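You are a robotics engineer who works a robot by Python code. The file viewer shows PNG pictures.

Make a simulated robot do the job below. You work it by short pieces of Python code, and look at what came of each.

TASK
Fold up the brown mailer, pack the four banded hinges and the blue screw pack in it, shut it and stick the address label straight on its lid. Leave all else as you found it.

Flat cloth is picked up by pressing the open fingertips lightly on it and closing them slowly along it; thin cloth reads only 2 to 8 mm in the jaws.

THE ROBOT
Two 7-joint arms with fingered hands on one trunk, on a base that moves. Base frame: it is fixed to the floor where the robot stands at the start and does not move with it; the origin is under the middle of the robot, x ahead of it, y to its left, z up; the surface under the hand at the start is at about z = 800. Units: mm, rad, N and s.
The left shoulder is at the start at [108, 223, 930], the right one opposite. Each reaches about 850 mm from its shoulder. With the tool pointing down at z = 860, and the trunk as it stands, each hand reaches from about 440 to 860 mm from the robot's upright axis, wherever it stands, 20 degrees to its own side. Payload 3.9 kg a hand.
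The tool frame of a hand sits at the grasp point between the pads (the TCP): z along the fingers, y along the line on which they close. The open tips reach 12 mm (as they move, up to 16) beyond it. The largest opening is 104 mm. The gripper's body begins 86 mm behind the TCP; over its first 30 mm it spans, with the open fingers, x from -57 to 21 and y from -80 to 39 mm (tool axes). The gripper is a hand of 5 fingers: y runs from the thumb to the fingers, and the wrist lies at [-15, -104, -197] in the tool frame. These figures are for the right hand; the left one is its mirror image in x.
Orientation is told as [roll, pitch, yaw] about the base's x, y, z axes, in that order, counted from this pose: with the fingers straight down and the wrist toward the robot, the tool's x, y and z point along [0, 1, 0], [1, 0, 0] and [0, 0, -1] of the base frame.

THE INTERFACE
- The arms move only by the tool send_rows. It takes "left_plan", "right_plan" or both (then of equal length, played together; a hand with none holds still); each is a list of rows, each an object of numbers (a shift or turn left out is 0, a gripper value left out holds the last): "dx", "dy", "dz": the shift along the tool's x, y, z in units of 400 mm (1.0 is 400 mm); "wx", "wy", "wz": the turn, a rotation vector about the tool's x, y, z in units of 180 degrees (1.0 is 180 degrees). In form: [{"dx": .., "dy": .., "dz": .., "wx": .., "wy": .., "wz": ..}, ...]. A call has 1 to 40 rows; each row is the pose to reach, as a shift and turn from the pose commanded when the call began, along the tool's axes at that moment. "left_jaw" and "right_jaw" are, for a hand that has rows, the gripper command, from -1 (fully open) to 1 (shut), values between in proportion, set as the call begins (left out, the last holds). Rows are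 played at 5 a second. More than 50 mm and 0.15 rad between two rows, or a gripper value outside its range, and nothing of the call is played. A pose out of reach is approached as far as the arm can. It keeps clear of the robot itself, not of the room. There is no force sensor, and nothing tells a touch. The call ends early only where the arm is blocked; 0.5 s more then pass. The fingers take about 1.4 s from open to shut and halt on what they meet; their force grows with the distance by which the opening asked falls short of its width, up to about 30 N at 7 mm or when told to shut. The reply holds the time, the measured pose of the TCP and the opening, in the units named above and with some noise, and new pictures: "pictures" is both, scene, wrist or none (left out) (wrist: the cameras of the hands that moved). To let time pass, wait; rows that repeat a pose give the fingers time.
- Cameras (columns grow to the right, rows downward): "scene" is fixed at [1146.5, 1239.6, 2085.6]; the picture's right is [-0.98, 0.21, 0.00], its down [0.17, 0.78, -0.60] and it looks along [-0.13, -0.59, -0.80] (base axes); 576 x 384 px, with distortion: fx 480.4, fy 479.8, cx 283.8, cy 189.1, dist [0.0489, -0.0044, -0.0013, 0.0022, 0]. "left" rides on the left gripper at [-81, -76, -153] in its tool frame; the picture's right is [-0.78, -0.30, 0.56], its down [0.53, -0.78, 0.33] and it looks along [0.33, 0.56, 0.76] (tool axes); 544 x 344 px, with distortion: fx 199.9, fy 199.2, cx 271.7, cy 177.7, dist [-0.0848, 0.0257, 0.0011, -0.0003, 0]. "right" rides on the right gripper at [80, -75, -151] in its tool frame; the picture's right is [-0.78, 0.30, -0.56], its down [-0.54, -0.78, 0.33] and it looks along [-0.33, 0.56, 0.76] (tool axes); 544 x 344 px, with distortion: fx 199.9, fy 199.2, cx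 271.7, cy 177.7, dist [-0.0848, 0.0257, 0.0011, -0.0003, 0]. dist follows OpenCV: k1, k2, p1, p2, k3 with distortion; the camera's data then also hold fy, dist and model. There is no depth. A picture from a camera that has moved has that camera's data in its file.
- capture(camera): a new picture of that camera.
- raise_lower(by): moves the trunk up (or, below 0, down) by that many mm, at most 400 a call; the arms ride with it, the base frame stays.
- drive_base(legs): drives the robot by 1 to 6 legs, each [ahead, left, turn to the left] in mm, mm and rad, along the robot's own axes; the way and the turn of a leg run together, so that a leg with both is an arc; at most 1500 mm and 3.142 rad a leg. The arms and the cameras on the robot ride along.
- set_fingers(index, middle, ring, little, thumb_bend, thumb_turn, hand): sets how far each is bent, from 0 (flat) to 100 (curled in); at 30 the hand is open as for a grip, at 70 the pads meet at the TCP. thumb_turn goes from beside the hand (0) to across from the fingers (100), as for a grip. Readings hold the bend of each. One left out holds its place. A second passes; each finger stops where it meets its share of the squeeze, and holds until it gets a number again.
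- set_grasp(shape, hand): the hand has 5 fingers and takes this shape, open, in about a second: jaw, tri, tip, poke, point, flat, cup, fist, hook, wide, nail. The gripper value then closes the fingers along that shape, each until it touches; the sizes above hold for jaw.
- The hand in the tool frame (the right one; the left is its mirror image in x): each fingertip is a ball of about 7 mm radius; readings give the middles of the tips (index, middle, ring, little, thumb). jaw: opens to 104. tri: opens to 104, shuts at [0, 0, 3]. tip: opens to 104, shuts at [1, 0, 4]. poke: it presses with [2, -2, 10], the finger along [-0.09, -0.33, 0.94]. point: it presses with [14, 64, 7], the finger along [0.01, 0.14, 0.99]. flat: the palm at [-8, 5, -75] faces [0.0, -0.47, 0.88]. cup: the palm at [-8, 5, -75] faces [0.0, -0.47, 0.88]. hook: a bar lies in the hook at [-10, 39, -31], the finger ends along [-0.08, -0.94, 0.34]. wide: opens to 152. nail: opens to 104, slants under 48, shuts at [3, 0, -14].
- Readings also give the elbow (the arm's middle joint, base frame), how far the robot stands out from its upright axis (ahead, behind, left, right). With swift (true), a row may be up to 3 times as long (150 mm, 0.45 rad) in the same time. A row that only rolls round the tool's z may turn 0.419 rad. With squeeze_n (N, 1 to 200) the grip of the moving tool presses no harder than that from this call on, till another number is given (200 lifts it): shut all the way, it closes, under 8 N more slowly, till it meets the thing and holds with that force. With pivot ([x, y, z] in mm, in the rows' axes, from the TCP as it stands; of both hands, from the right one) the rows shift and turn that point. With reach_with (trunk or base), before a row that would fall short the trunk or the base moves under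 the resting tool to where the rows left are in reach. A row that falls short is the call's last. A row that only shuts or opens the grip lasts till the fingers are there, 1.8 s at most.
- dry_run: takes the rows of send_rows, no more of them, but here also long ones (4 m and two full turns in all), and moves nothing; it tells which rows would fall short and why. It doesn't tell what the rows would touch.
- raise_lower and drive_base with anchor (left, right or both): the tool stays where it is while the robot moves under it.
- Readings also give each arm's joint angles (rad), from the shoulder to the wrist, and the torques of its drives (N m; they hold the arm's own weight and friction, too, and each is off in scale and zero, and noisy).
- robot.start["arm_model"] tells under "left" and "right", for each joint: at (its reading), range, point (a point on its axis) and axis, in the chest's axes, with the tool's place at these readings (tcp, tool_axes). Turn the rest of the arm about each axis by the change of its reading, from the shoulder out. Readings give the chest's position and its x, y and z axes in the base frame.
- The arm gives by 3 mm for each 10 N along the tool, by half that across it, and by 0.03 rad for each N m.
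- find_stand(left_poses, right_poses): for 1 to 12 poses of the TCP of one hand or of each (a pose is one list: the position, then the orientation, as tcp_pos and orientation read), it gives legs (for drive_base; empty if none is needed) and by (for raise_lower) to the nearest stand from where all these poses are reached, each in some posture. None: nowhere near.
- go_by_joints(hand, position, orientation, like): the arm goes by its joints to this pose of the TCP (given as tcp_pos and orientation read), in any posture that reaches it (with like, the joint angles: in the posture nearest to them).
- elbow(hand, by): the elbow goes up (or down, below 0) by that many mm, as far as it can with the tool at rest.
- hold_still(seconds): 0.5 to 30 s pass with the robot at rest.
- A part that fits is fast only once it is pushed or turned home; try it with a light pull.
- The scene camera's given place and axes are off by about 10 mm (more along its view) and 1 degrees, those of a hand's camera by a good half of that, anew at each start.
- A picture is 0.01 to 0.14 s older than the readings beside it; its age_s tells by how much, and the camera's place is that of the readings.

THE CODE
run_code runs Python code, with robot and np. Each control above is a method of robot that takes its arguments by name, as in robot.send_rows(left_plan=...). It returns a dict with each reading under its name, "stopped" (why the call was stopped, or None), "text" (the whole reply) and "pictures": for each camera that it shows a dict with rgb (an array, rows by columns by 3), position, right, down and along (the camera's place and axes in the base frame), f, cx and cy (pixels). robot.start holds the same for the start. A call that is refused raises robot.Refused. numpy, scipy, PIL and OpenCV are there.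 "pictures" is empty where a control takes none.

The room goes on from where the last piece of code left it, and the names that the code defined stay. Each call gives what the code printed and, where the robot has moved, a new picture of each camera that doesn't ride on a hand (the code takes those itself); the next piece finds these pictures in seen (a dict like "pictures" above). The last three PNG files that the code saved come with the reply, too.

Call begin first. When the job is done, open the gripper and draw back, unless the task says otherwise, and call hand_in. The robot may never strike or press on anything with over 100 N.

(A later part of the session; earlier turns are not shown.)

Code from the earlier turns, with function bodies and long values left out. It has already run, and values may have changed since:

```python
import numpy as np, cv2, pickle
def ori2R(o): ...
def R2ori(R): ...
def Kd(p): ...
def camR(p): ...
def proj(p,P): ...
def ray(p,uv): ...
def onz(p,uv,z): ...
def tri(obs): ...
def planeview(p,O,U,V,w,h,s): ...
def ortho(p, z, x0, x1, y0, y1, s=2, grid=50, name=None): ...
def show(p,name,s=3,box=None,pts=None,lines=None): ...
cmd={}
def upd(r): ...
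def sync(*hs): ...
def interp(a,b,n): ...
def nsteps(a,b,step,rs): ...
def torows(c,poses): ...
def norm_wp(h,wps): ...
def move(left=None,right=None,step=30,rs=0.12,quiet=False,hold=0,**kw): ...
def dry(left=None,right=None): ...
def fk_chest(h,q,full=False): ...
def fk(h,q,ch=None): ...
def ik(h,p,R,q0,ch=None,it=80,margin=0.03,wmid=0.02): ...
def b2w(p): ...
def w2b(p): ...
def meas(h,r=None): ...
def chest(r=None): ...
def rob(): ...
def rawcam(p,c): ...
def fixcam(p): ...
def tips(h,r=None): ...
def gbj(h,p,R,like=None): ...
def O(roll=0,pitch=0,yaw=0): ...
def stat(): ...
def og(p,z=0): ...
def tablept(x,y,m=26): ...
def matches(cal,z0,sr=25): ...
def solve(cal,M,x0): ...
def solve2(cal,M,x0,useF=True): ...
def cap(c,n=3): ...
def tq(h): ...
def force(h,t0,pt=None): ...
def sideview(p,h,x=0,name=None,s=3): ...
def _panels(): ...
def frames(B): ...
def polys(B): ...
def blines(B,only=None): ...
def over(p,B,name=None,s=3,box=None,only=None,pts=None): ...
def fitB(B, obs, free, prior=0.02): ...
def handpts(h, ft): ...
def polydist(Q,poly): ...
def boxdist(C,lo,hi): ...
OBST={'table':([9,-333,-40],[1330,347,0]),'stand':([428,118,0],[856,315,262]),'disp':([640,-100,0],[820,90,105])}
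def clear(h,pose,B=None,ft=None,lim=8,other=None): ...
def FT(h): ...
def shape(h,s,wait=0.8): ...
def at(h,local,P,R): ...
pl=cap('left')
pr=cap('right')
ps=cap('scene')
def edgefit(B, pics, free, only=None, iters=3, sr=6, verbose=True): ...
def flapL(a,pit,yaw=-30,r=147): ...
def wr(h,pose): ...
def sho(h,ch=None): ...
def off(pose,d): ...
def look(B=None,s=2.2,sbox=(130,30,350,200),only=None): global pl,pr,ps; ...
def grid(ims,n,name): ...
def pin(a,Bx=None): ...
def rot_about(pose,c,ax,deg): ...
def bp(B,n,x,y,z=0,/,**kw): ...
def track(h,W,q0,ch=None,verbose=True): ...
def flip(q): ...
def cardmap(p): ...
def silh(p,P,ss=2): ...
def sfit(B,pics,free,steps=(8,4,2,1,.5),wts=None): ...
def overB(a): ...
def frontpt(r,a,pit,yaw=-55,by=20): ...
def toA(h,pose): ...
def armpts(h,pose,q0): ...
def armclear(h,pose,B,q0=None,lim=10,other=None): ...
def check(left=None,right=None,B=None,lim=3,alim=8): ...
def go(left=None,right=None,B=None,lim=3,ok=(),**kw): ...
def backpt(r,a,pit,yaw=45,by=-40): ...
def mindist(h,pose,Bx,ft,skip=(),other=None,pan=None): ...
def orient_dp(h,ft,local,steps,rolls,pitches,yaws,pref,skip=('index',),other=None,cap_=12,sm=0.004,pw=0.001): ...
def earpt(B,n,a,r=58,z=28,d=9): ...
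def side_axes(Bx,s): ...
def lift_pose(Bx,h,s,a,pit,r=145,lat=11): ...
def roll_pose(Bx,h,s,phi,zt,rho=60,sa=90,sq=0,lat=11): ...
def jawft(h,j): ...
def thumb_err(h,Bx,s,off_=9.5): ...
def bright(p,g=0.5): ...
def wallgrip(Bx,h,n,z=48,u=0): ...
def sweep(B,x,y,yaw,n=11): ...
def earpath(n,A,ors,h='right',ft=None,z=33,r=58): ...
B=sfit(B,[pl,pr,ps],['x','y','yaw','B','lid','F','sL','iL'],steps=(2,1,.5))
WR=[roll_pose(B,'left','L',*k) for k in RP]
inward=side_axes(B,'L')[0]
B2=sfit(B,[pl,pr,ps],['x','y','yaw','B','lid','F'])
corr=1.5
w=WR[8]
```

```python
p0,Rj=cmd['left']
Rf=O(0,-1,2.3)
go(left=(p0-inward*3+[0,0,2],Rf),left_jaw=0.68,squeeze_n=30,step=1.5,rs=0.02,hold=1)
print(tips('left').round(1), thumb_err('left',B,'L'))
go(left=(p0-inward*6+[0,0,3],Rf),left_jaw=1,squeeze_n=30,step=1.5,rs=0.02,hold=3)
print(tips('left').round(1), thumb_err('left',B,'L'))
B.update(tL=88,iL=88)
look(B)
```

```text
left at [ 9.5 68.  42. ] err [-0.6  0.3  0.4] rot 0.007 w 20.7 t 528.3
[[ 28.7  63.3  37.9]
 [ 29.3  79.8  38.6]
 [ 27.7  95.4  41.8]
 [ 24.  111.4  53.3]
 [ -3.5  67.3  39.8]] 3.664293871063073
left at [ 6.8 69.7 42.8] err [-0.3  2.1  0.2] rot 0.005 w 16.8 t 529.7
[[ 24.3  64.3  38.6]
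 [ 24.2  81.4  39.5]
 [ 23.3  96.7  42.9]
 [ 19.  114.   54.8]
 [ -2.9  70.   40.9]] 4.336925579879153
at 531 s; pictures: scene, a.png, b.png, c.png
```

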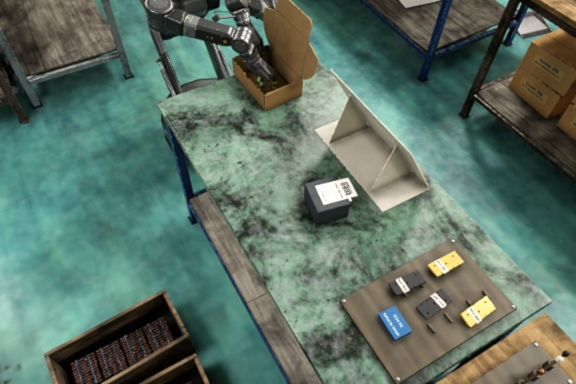

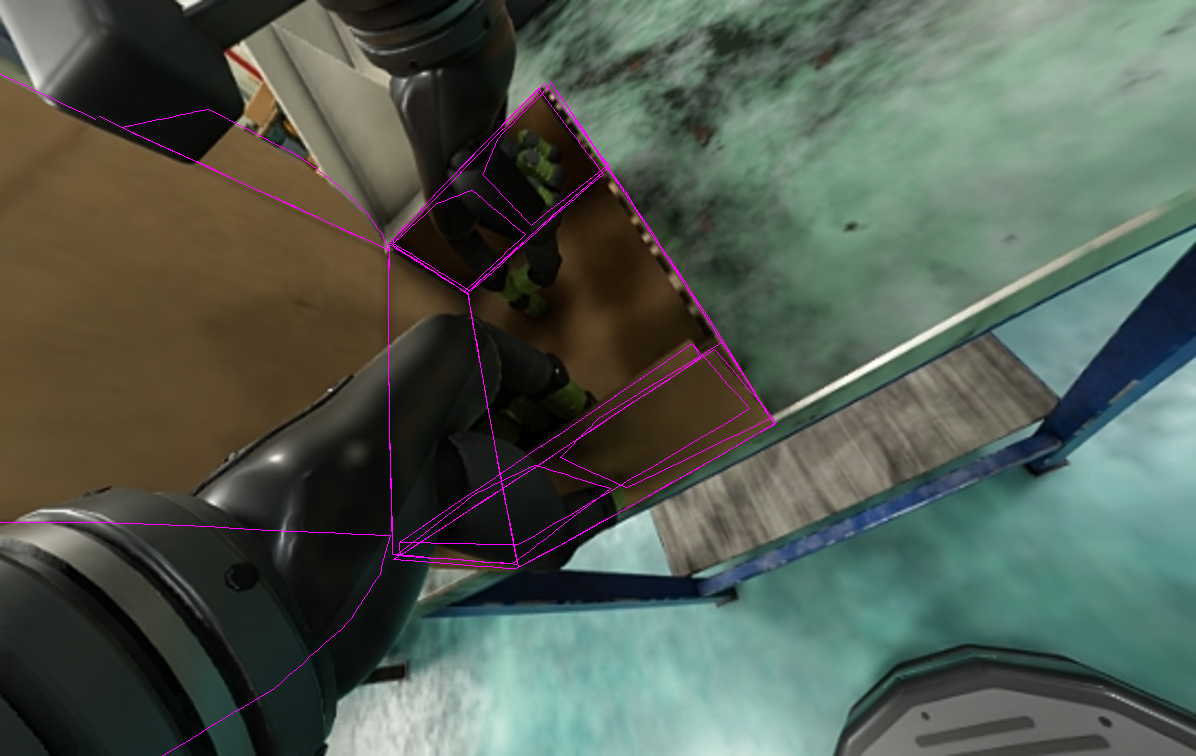

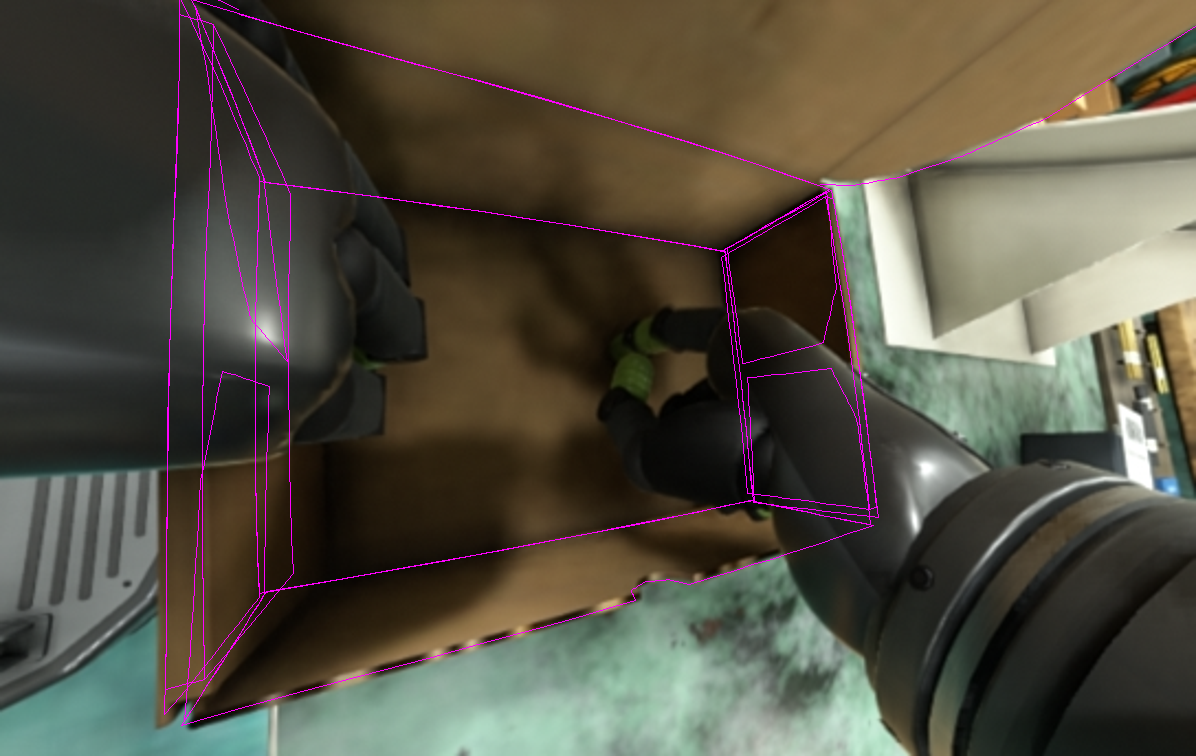

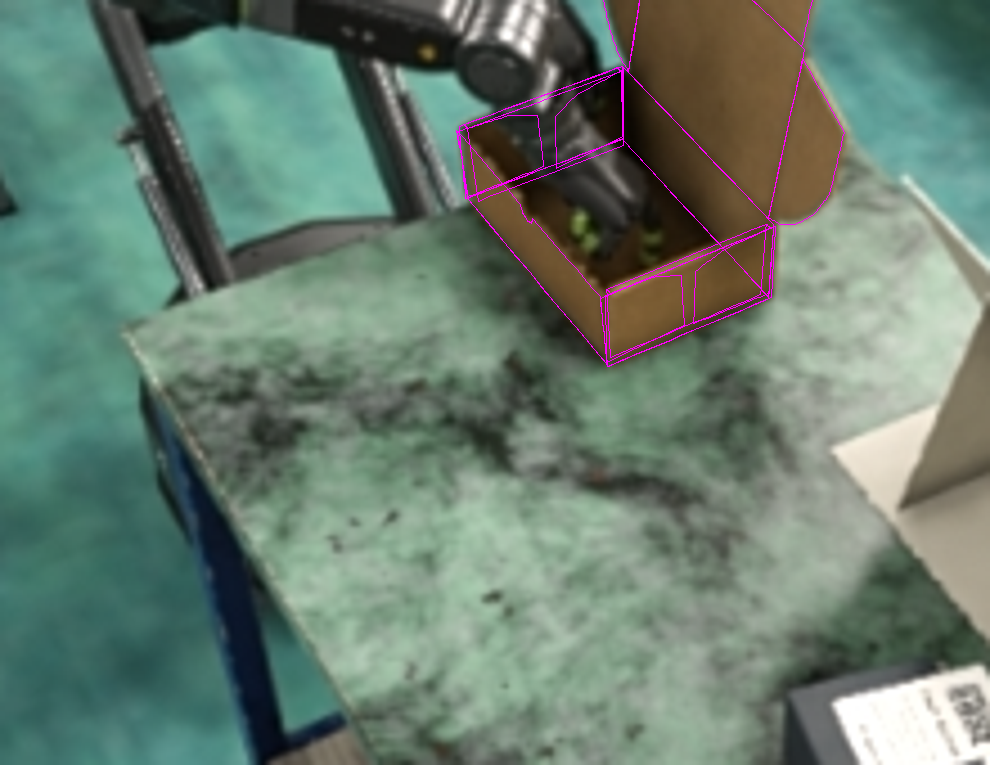

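```python
p1=cmd['left'][0].copy()
go(left=(p1+[0,0,2.5],None),left_jaw=1,squeeze_n=30,step=1.2,hold=3)
print(tips('left').round(1)[[0,4]])
go(left=(p1+[0,0,-1],None),step=1.2,hold=3)
print(tips('left').round(1)[[0,4]])
look(B)
```

```text
left at [ 7.3 69.1 44.5] err [ 0.1  1.5 -0.6] rot 0.004 w 10.5 t 532.7
[[19.  60.8 42.5]
 [ 1.5 68.2 43.3]]
left at [ 5.7 69.8 41.6] err [-1.5  2.2  0. ] rot 0.005 w 8.7 t 534.4
[[17.4 56.4 39.3]
 [-1.6 67.3 40.3]]
at 534 s; pictures: scene, a.png, b.png, c.png
```

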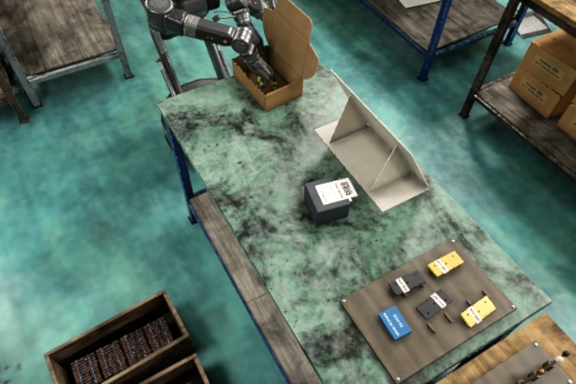

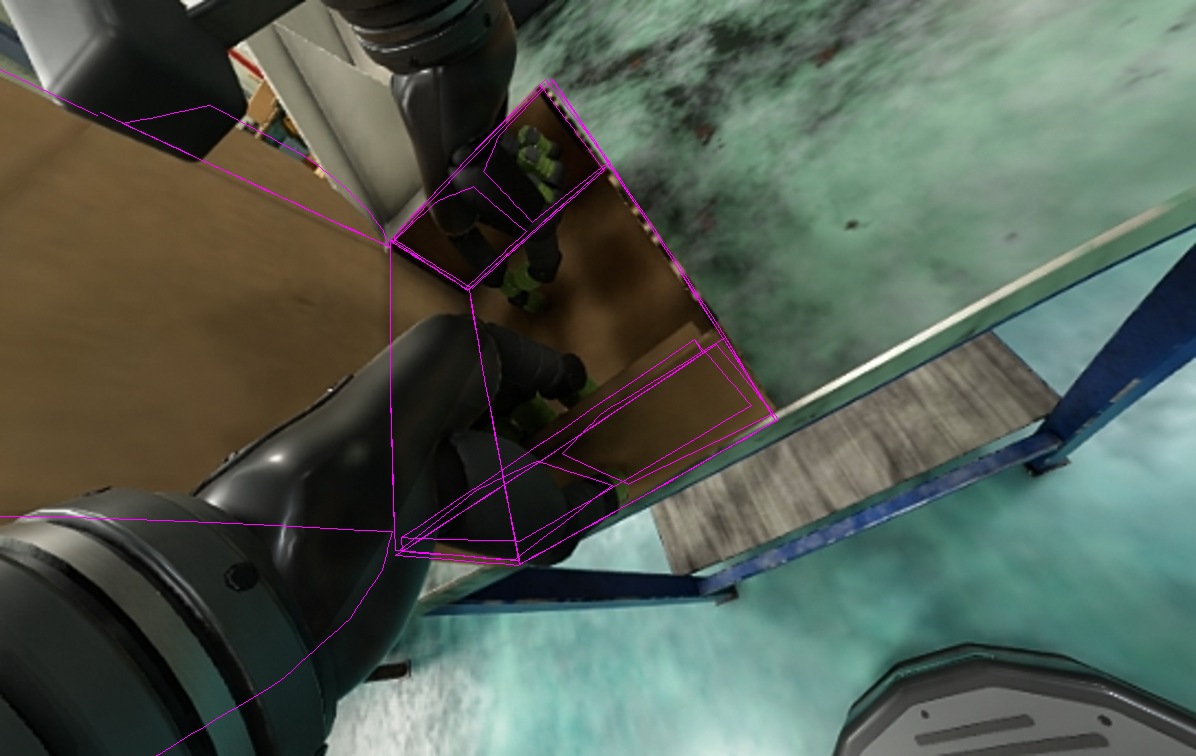

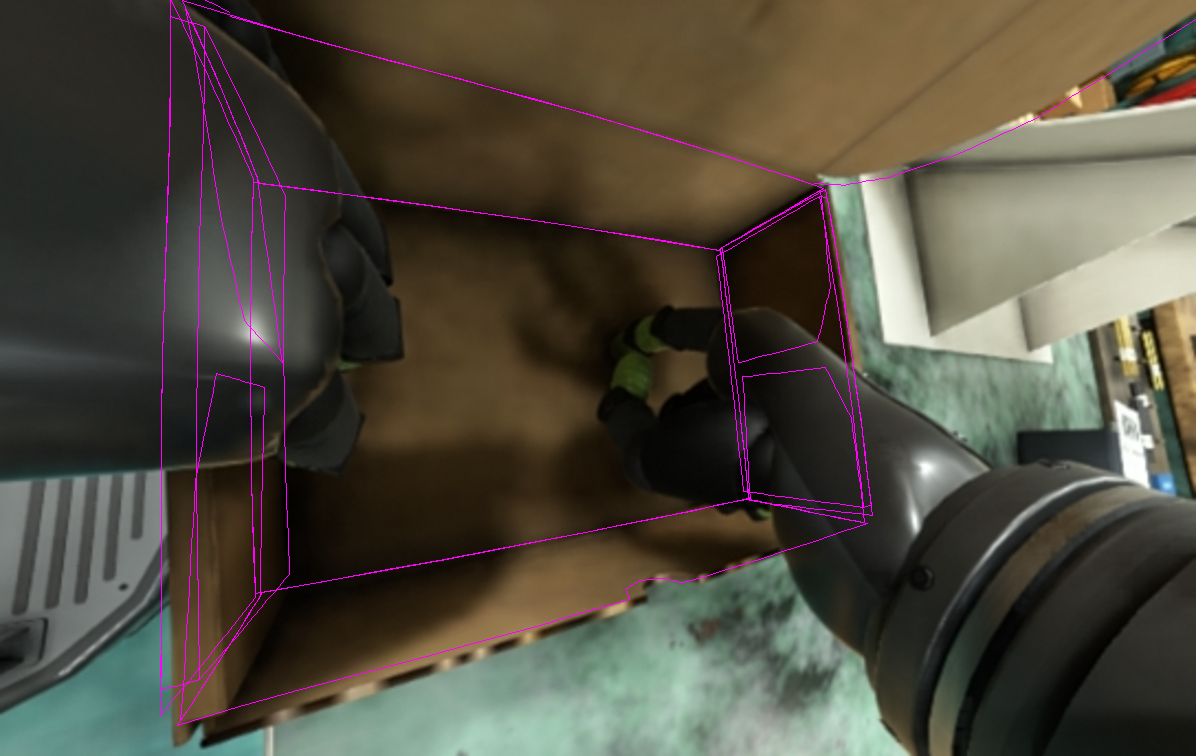

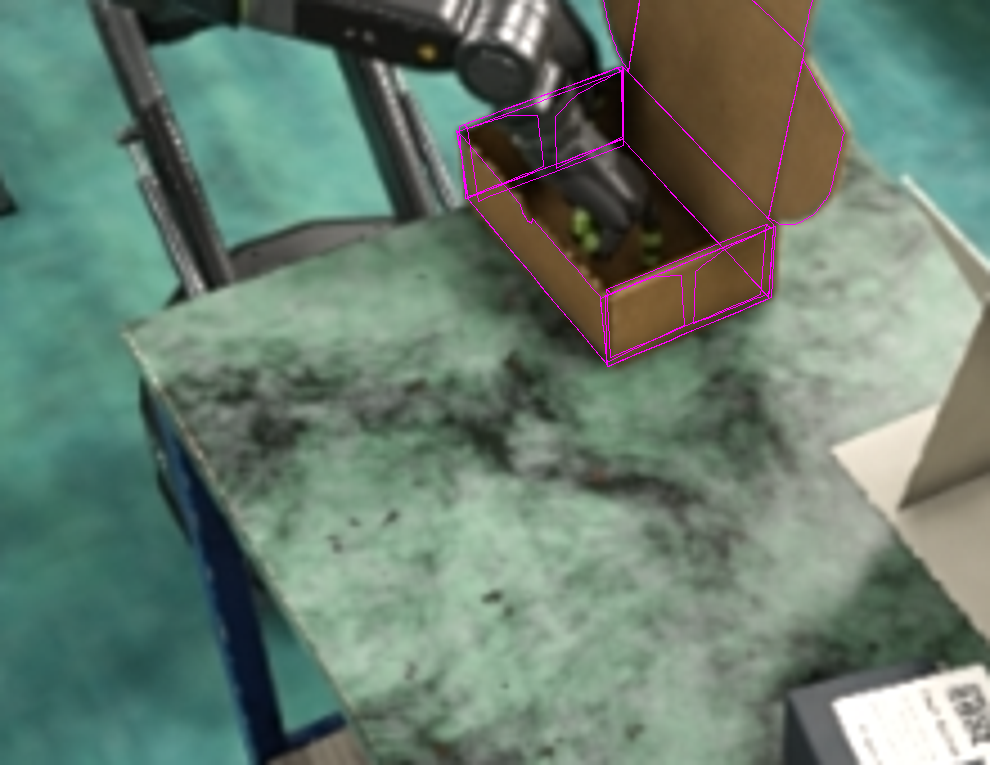

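```python
go(left=(p1+[1,0,-3],None),step=1.2,hold=2)
print(tips('left').round(1)[[0,4]])
go(left=(None,None),left_jaw=0.3,hold=5)
print(tips('left').round(1)[[0,4]])
B.update(tL=90,iL=90)
look(B)
```

```text
left at [ 5.7 68.2 40.7] err [-2.5  0.6  1.1] rot 0.005 w 9.2 t 535.6
[[17.8 60.  38.6]
 [-1.  66.8 40. ]]
left at [ 7.5 68.3 40.5] err [-0.6  0.7  0.9] rot 0.005 w 36.8 t 538.0
[[ 33.3  64.2  37.2]
 [-19.3  67.1  36.5]]
at 538 s; pictures: scene, a.png, b.png, c.png
```

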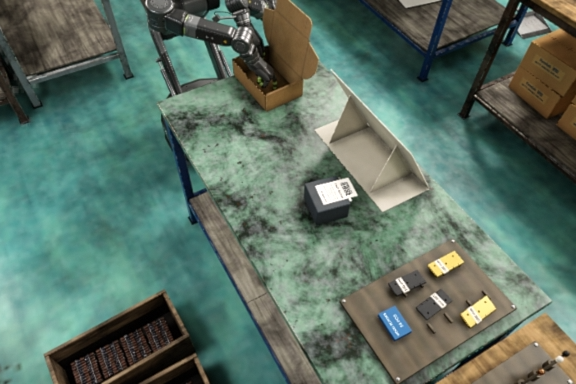

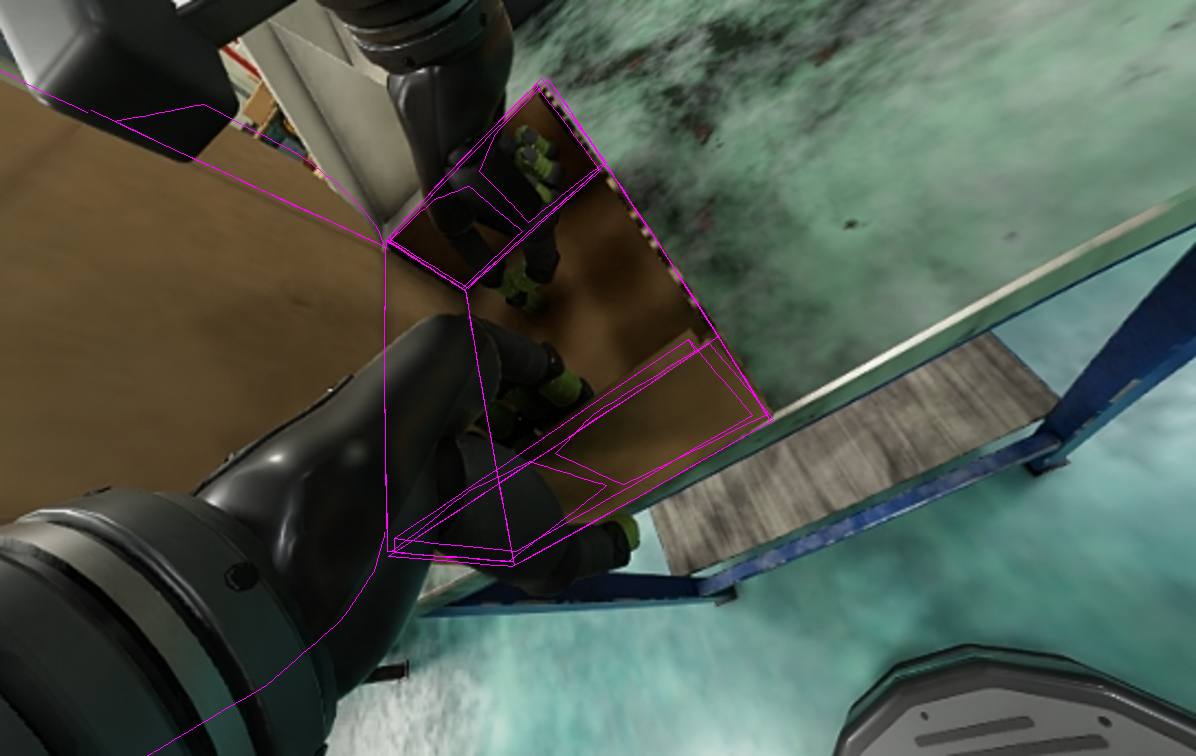

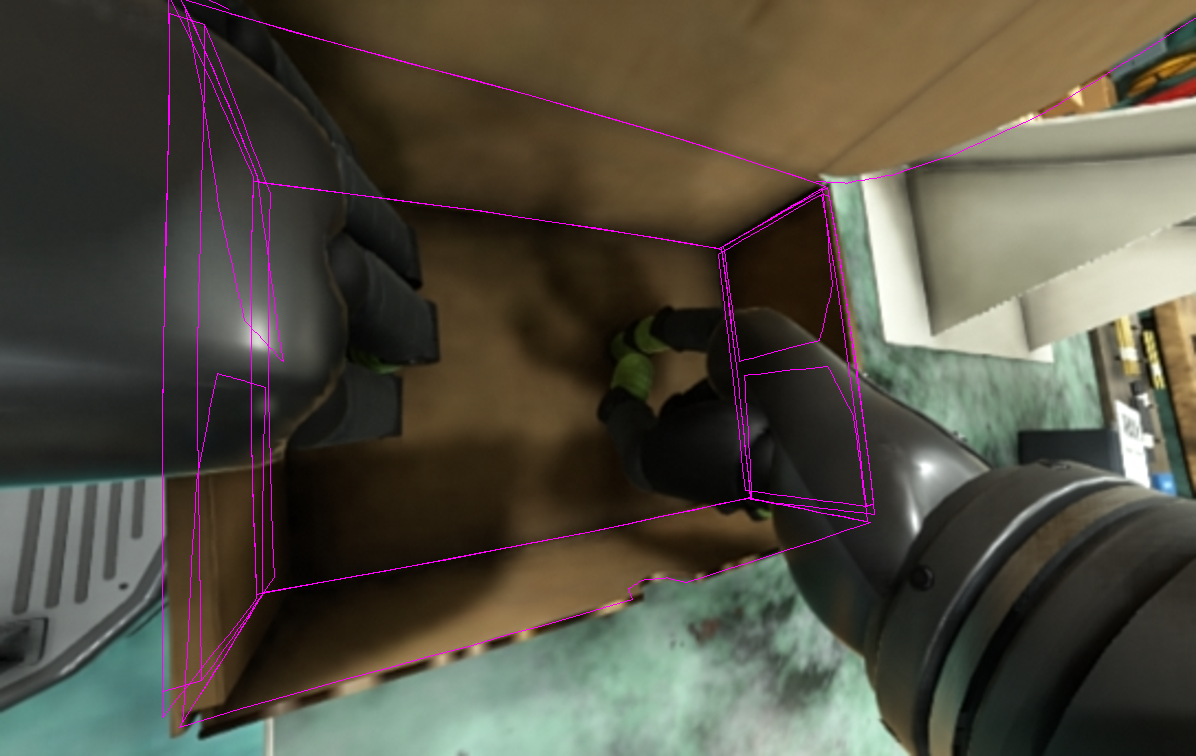

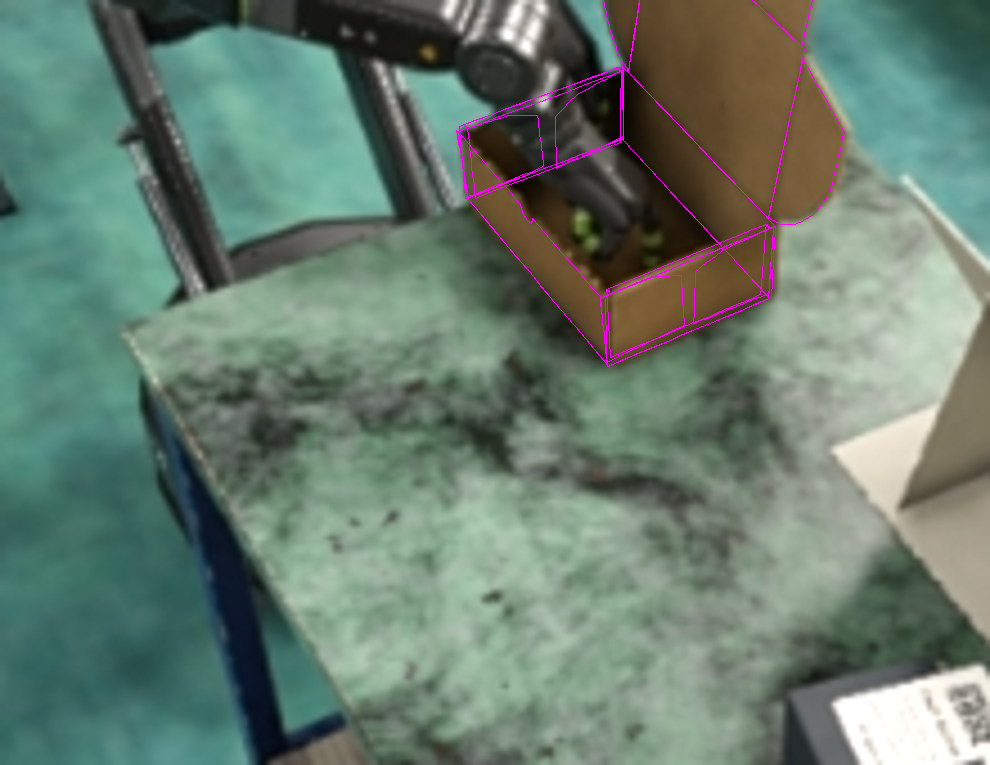

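```python
p2=cmd['left'][0].copy(); p2[2]=26; p2[0]=7
go(left=(p2,None),step=5,hold=1)
go(left=(None,None),left_jaw=1,squeeze_n=25,hold=5)
print(tips('left').round(1)[[0,1,4]])
go(left=(None,None),left_jaw=0.3,hold=4)
go(left=[(p2+[0,0,80],None),(p2+[-40,0,110],None)],step=15)
look(B)
```

```text
left at [ 7.  68.  26.7] err [0.  0.4 0.7] rot 0.005 w 36.8 t 539.0
left at [ 6.8 67.9 26.6] err [-0.2  0.3  0.6] rot 0.007 w 6.7 t 542.2
[[17.2 61.3 23.5]
 [17.3 79.5 24.3]
 [-1.5 66.2 23.8]]
left at [ 7.  67.6 26.6] err [ 0.  -0.   0.6] rot 0.004 w 37.4 t 545.3
left at [-35.8  68.5 137.8] err [-2.8  0.9  1.8] rot 0.006 w 37.4 t 547.8
at 548 s; pictures: scene, a.png, b.png, c.png
```

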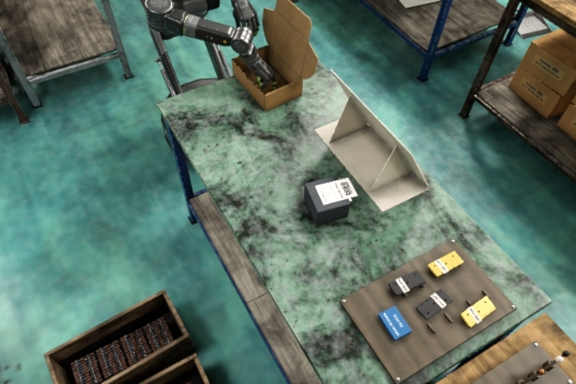

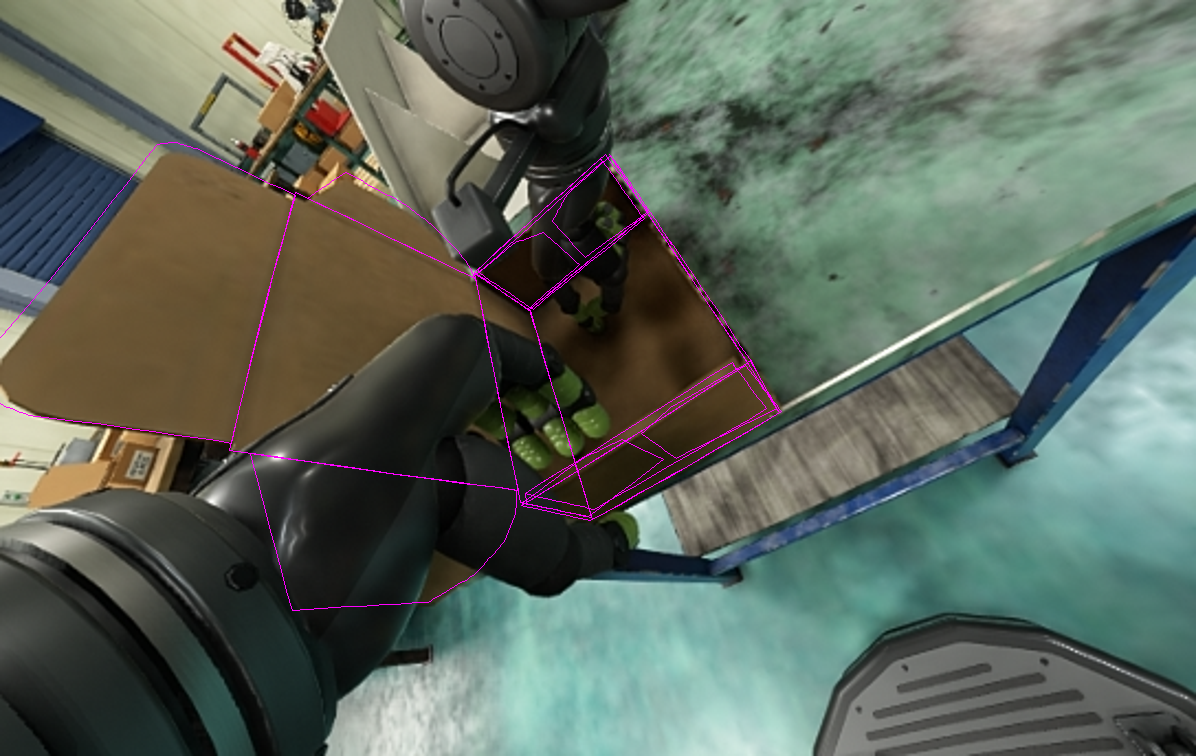

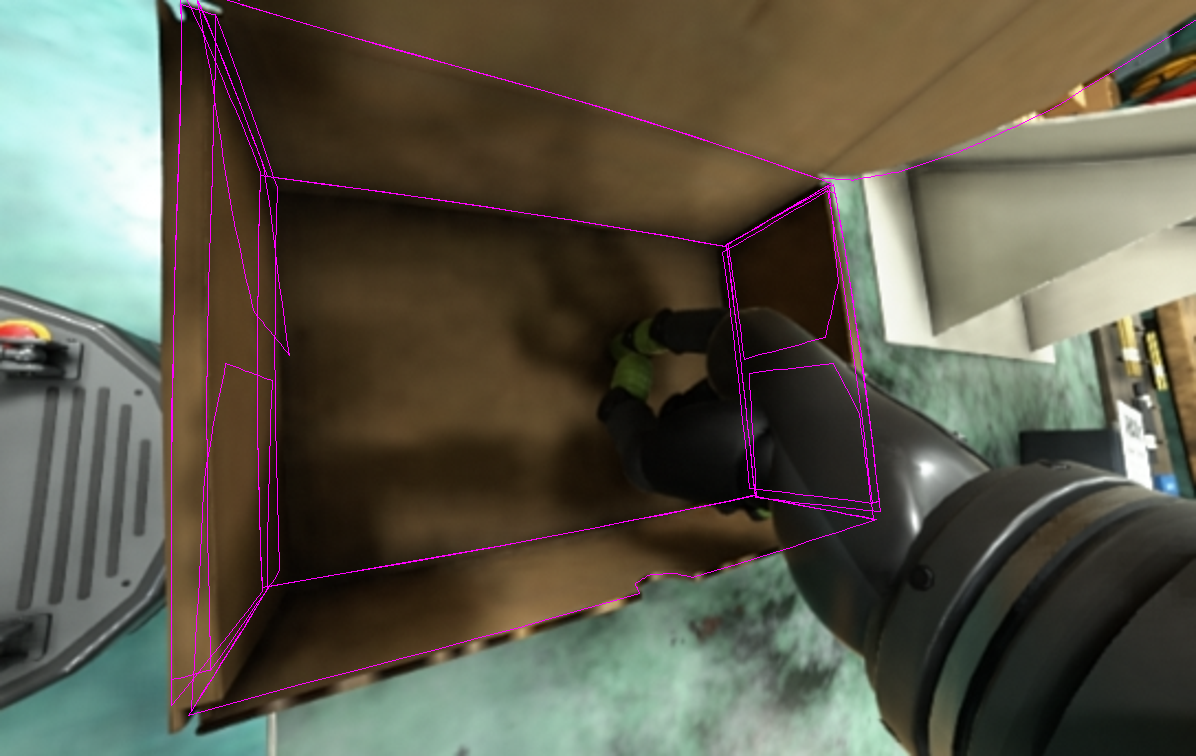

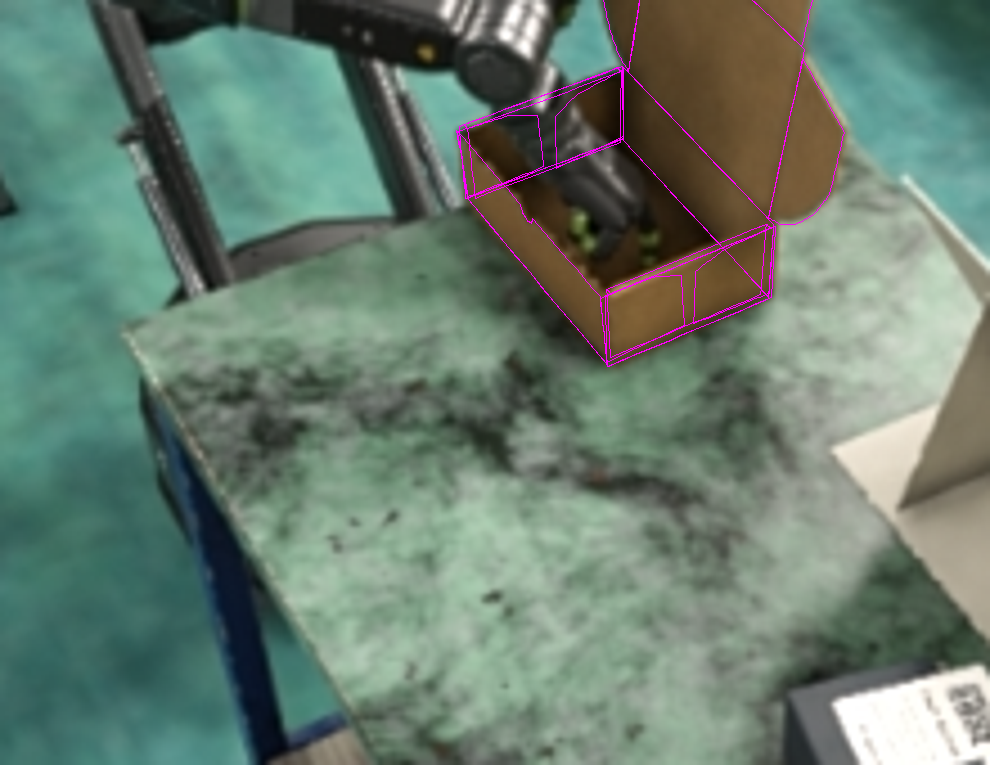

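```python
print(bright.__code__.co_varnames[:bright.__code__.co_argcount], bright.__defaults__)
def avgcap(c,n=4):
    ps_=[cap(c) for _ in range(n)]
    p=dict(ps_[-1]); p['rgb']=np.mean([q['rgb'].astype(float) for q in ps_],0).round().astype(np.uint8)
    p['position']=np.mean([q['position'] for q in ps_],0)
    for k in ('right','down','along'): p[k]=np.mean([q[k] for q in ps_],0)
    return p
def gam(p,g=0.55):
    q=dict(p); q['rgb']=(255*(p['rgb']/255.)**g).astype(np.uint8); return q
pr=avgcap('right')
show(gam(pr),'a.png',3.2,(40,0,400,344))
```

```text
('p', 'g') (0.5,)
at 548 s; pictures: a.png
```

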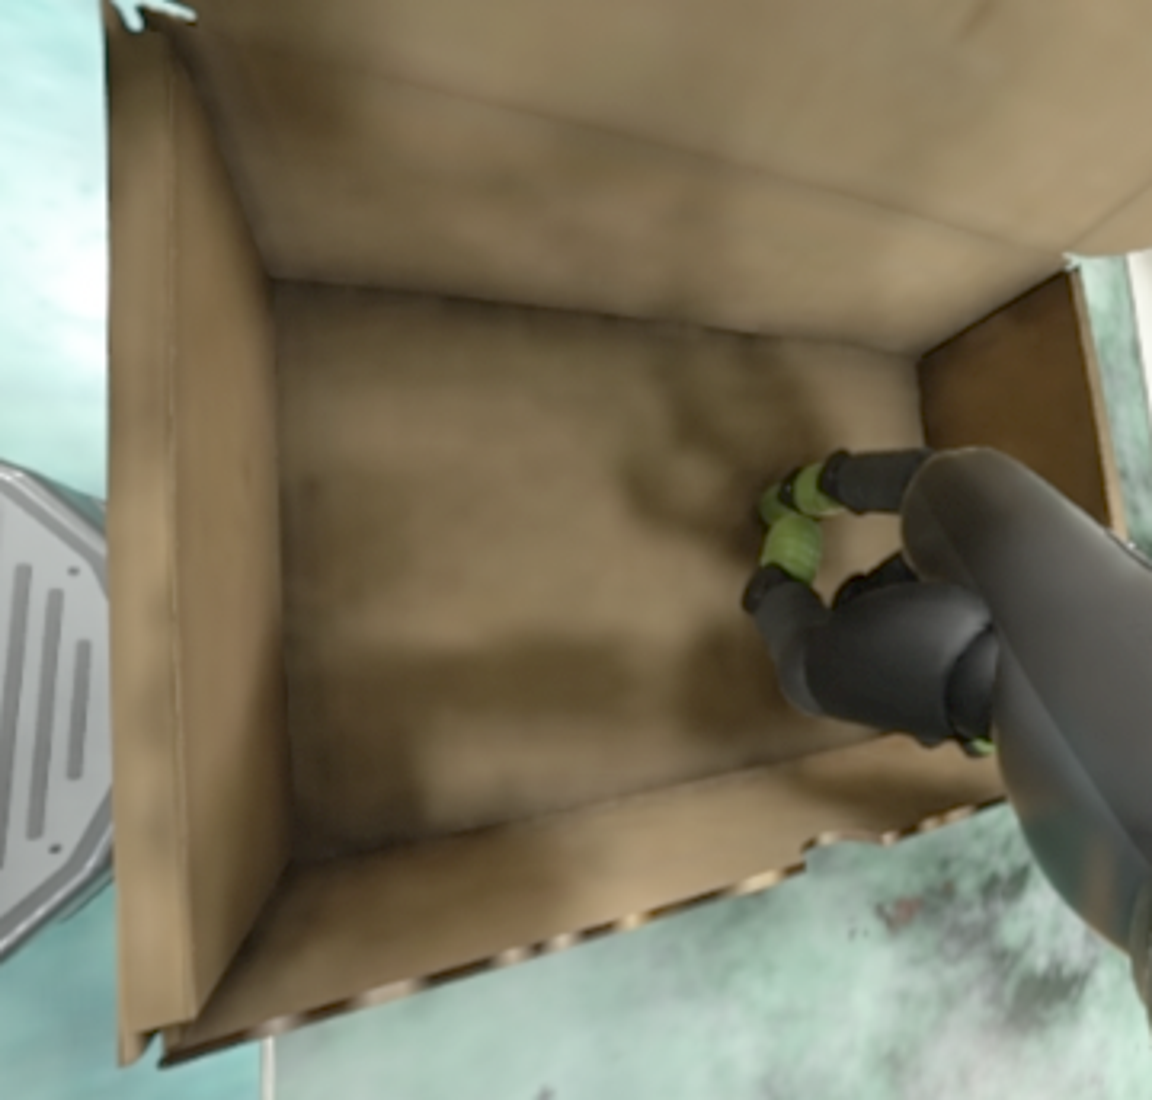

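```python
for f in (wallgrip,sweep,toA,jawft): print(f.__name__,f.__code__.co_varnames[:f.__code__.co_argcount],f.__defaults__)
pR,RR=cmd['right']
go(right=[(pR+[0,0,15],None),(pR+[0,-10,120],None)],B=B,ok=('base','table'),step=15)
go(right=[(np.array([60,-200,200.]),O(0,0,30)),(np.array([30,-300,200.]),O(0,0,20))],B=B)
B.update(dL=0)
look(B)
B=sfit(B,[pl,pr,ps],['x','y','yaw','B','lid','F','tuck','dL','dR'])
look(B)
```

```text
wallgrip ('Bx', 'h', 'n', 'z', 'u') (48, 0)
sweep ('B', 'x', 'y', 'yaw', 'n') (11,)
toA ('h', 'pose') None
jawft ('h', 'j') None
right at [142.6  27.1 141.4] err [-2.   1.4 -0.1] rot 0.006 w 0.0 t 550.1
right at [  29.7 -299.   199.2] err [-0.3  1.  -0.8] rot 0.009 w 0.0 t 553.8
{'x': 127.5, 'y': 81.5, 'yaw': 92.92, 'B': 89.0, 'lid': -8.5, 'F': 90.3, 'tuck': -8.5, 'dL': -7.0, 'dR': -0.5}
at 554 s; pictures: scene, a.png, b.png, c.png
```

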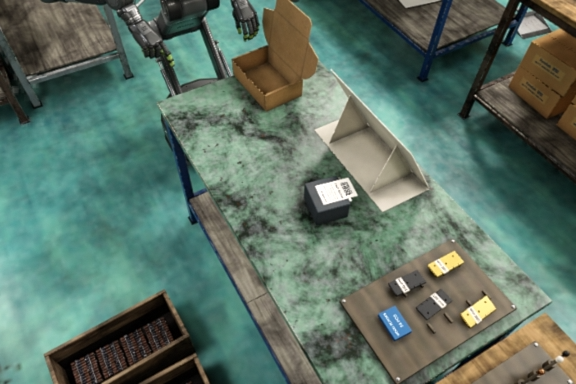

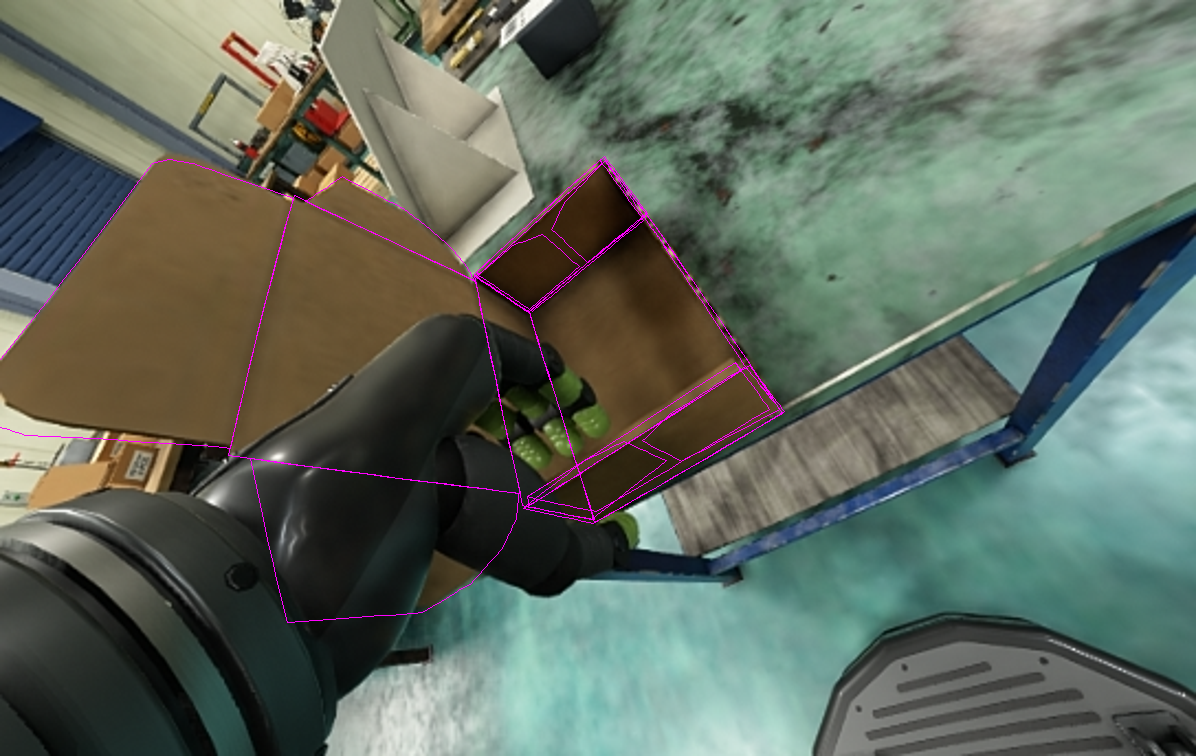

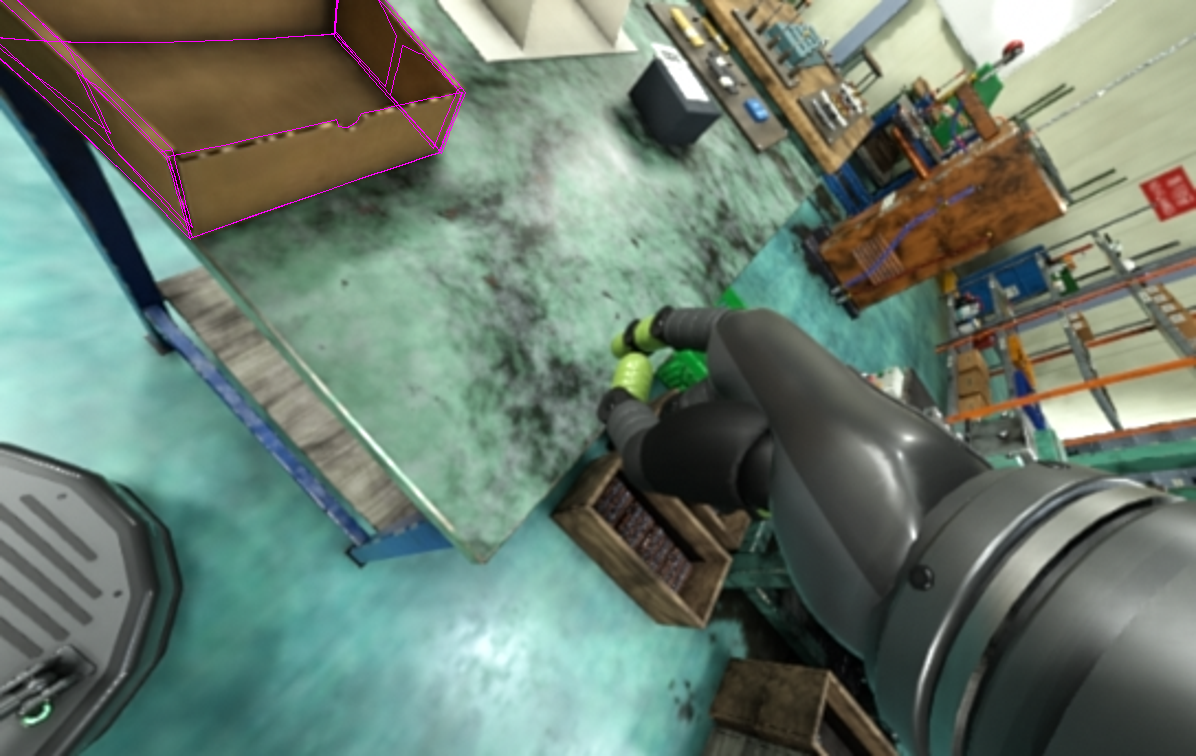

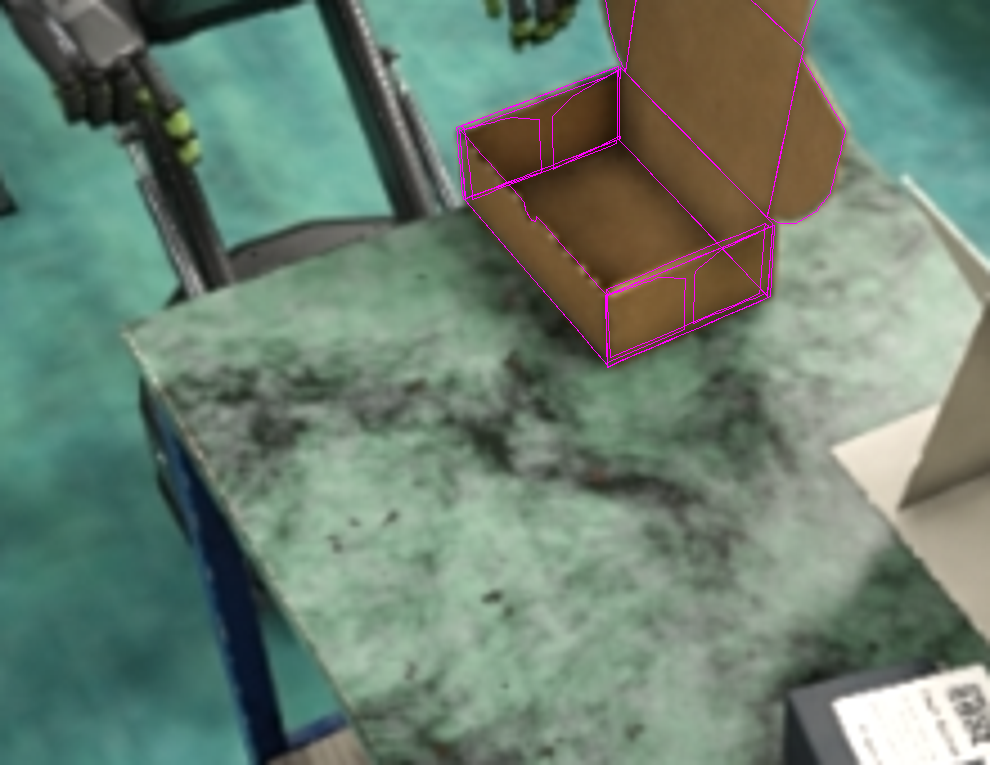

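```python
B.update(tuck=0,dL=0,dR=0,F=90)
g=wallgrip(B,'left','L',z=48,u=-10); print(g[0].round(1),np.degrees(R2ori(g[1])).round(1))
def Bpath(B,x,y,yaw,n=10): return [{**B,'x':B['x']+(x-B['x'])*t,'y':B['y']+(y-B['y'])*t,'yaw':B['yaw']+(yaw-B['yaw'])*t} for t in np.linspace(0,1,n+1)]
BP=Bpath(B,150,-20,-8)
WPs=[wallgrip(b,'left','L',z=48,u=-10) for b in BP]
print(check(left=[off(g,[0,0,70]),g],B=B))
print(check(left=[off(g,[0,0,70])]+WPs,B=[B]+BP))
print(dry(left=[off(g,[0,0,70])]+WPs))
for b in BP:
    P=np.concatenate(list(polys(b).values())); print(round(boxdist(P,*OBST['stand']).min()),end=' ')
```

```text
[ 6.2 54.3 52. ] [0.  0.  2.9]
{}
{}
every row is in reach
left fingertips at the last pose, as now bent (base frame): [[876.0, -213.0, 849.0], [873.0, -196.0, 850.0], [870.0, -181.0, 853.0], [871.0, -165.0, 865.0], [824.0, -216.0, 850.0]]
122 103 90 102 134 158 181 208 190 169 149
at 554 s; pictures: scene
```

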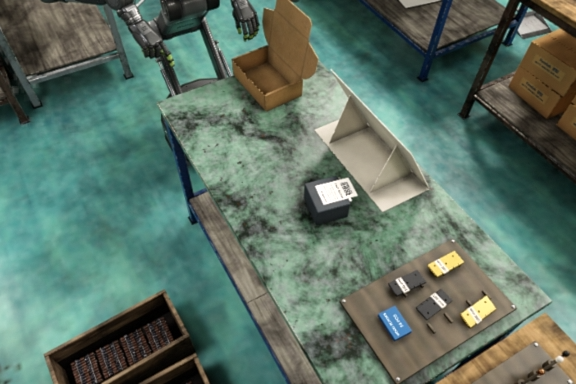

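```python
go(left=[off(g,[0,0,70]),g],B=B,step=15)
go(left=(None,None),left_jaw=1,squeeze_n=25,hold=4)
go(left=WPs[1:6],step=12,rs=0.08)
Bm=sfit(BP[5],[cap('left'),cap('right'),cap('scene')],['x','y','yaw'],steps=(16,8,4,2,1))
print(BP[5]['x'],BP[5]['y'],BP[5]['yaw'])
look(Bm)
```

```text
left at [ 3.9 54.  51.5] err [-2.4 -0.3 -0.5] rot 0.006 w 37.4 t 555.9
left at [ 4.  53.5 51.9] err [-2.2 -0.8 -0.1] rot 0.008 w 3.1 t 559.0
left at [ 40.3 109.4  53.4] err [-0.3  2.5  1.4] rot 0.007 w 2.4 t 562.5
{'x': 140.25, 'y': 41.75, 'yaw': 46.46}
138.75 30.75 42.46
at 562 s; pictures: scene, a.png, b.png, c.png
```

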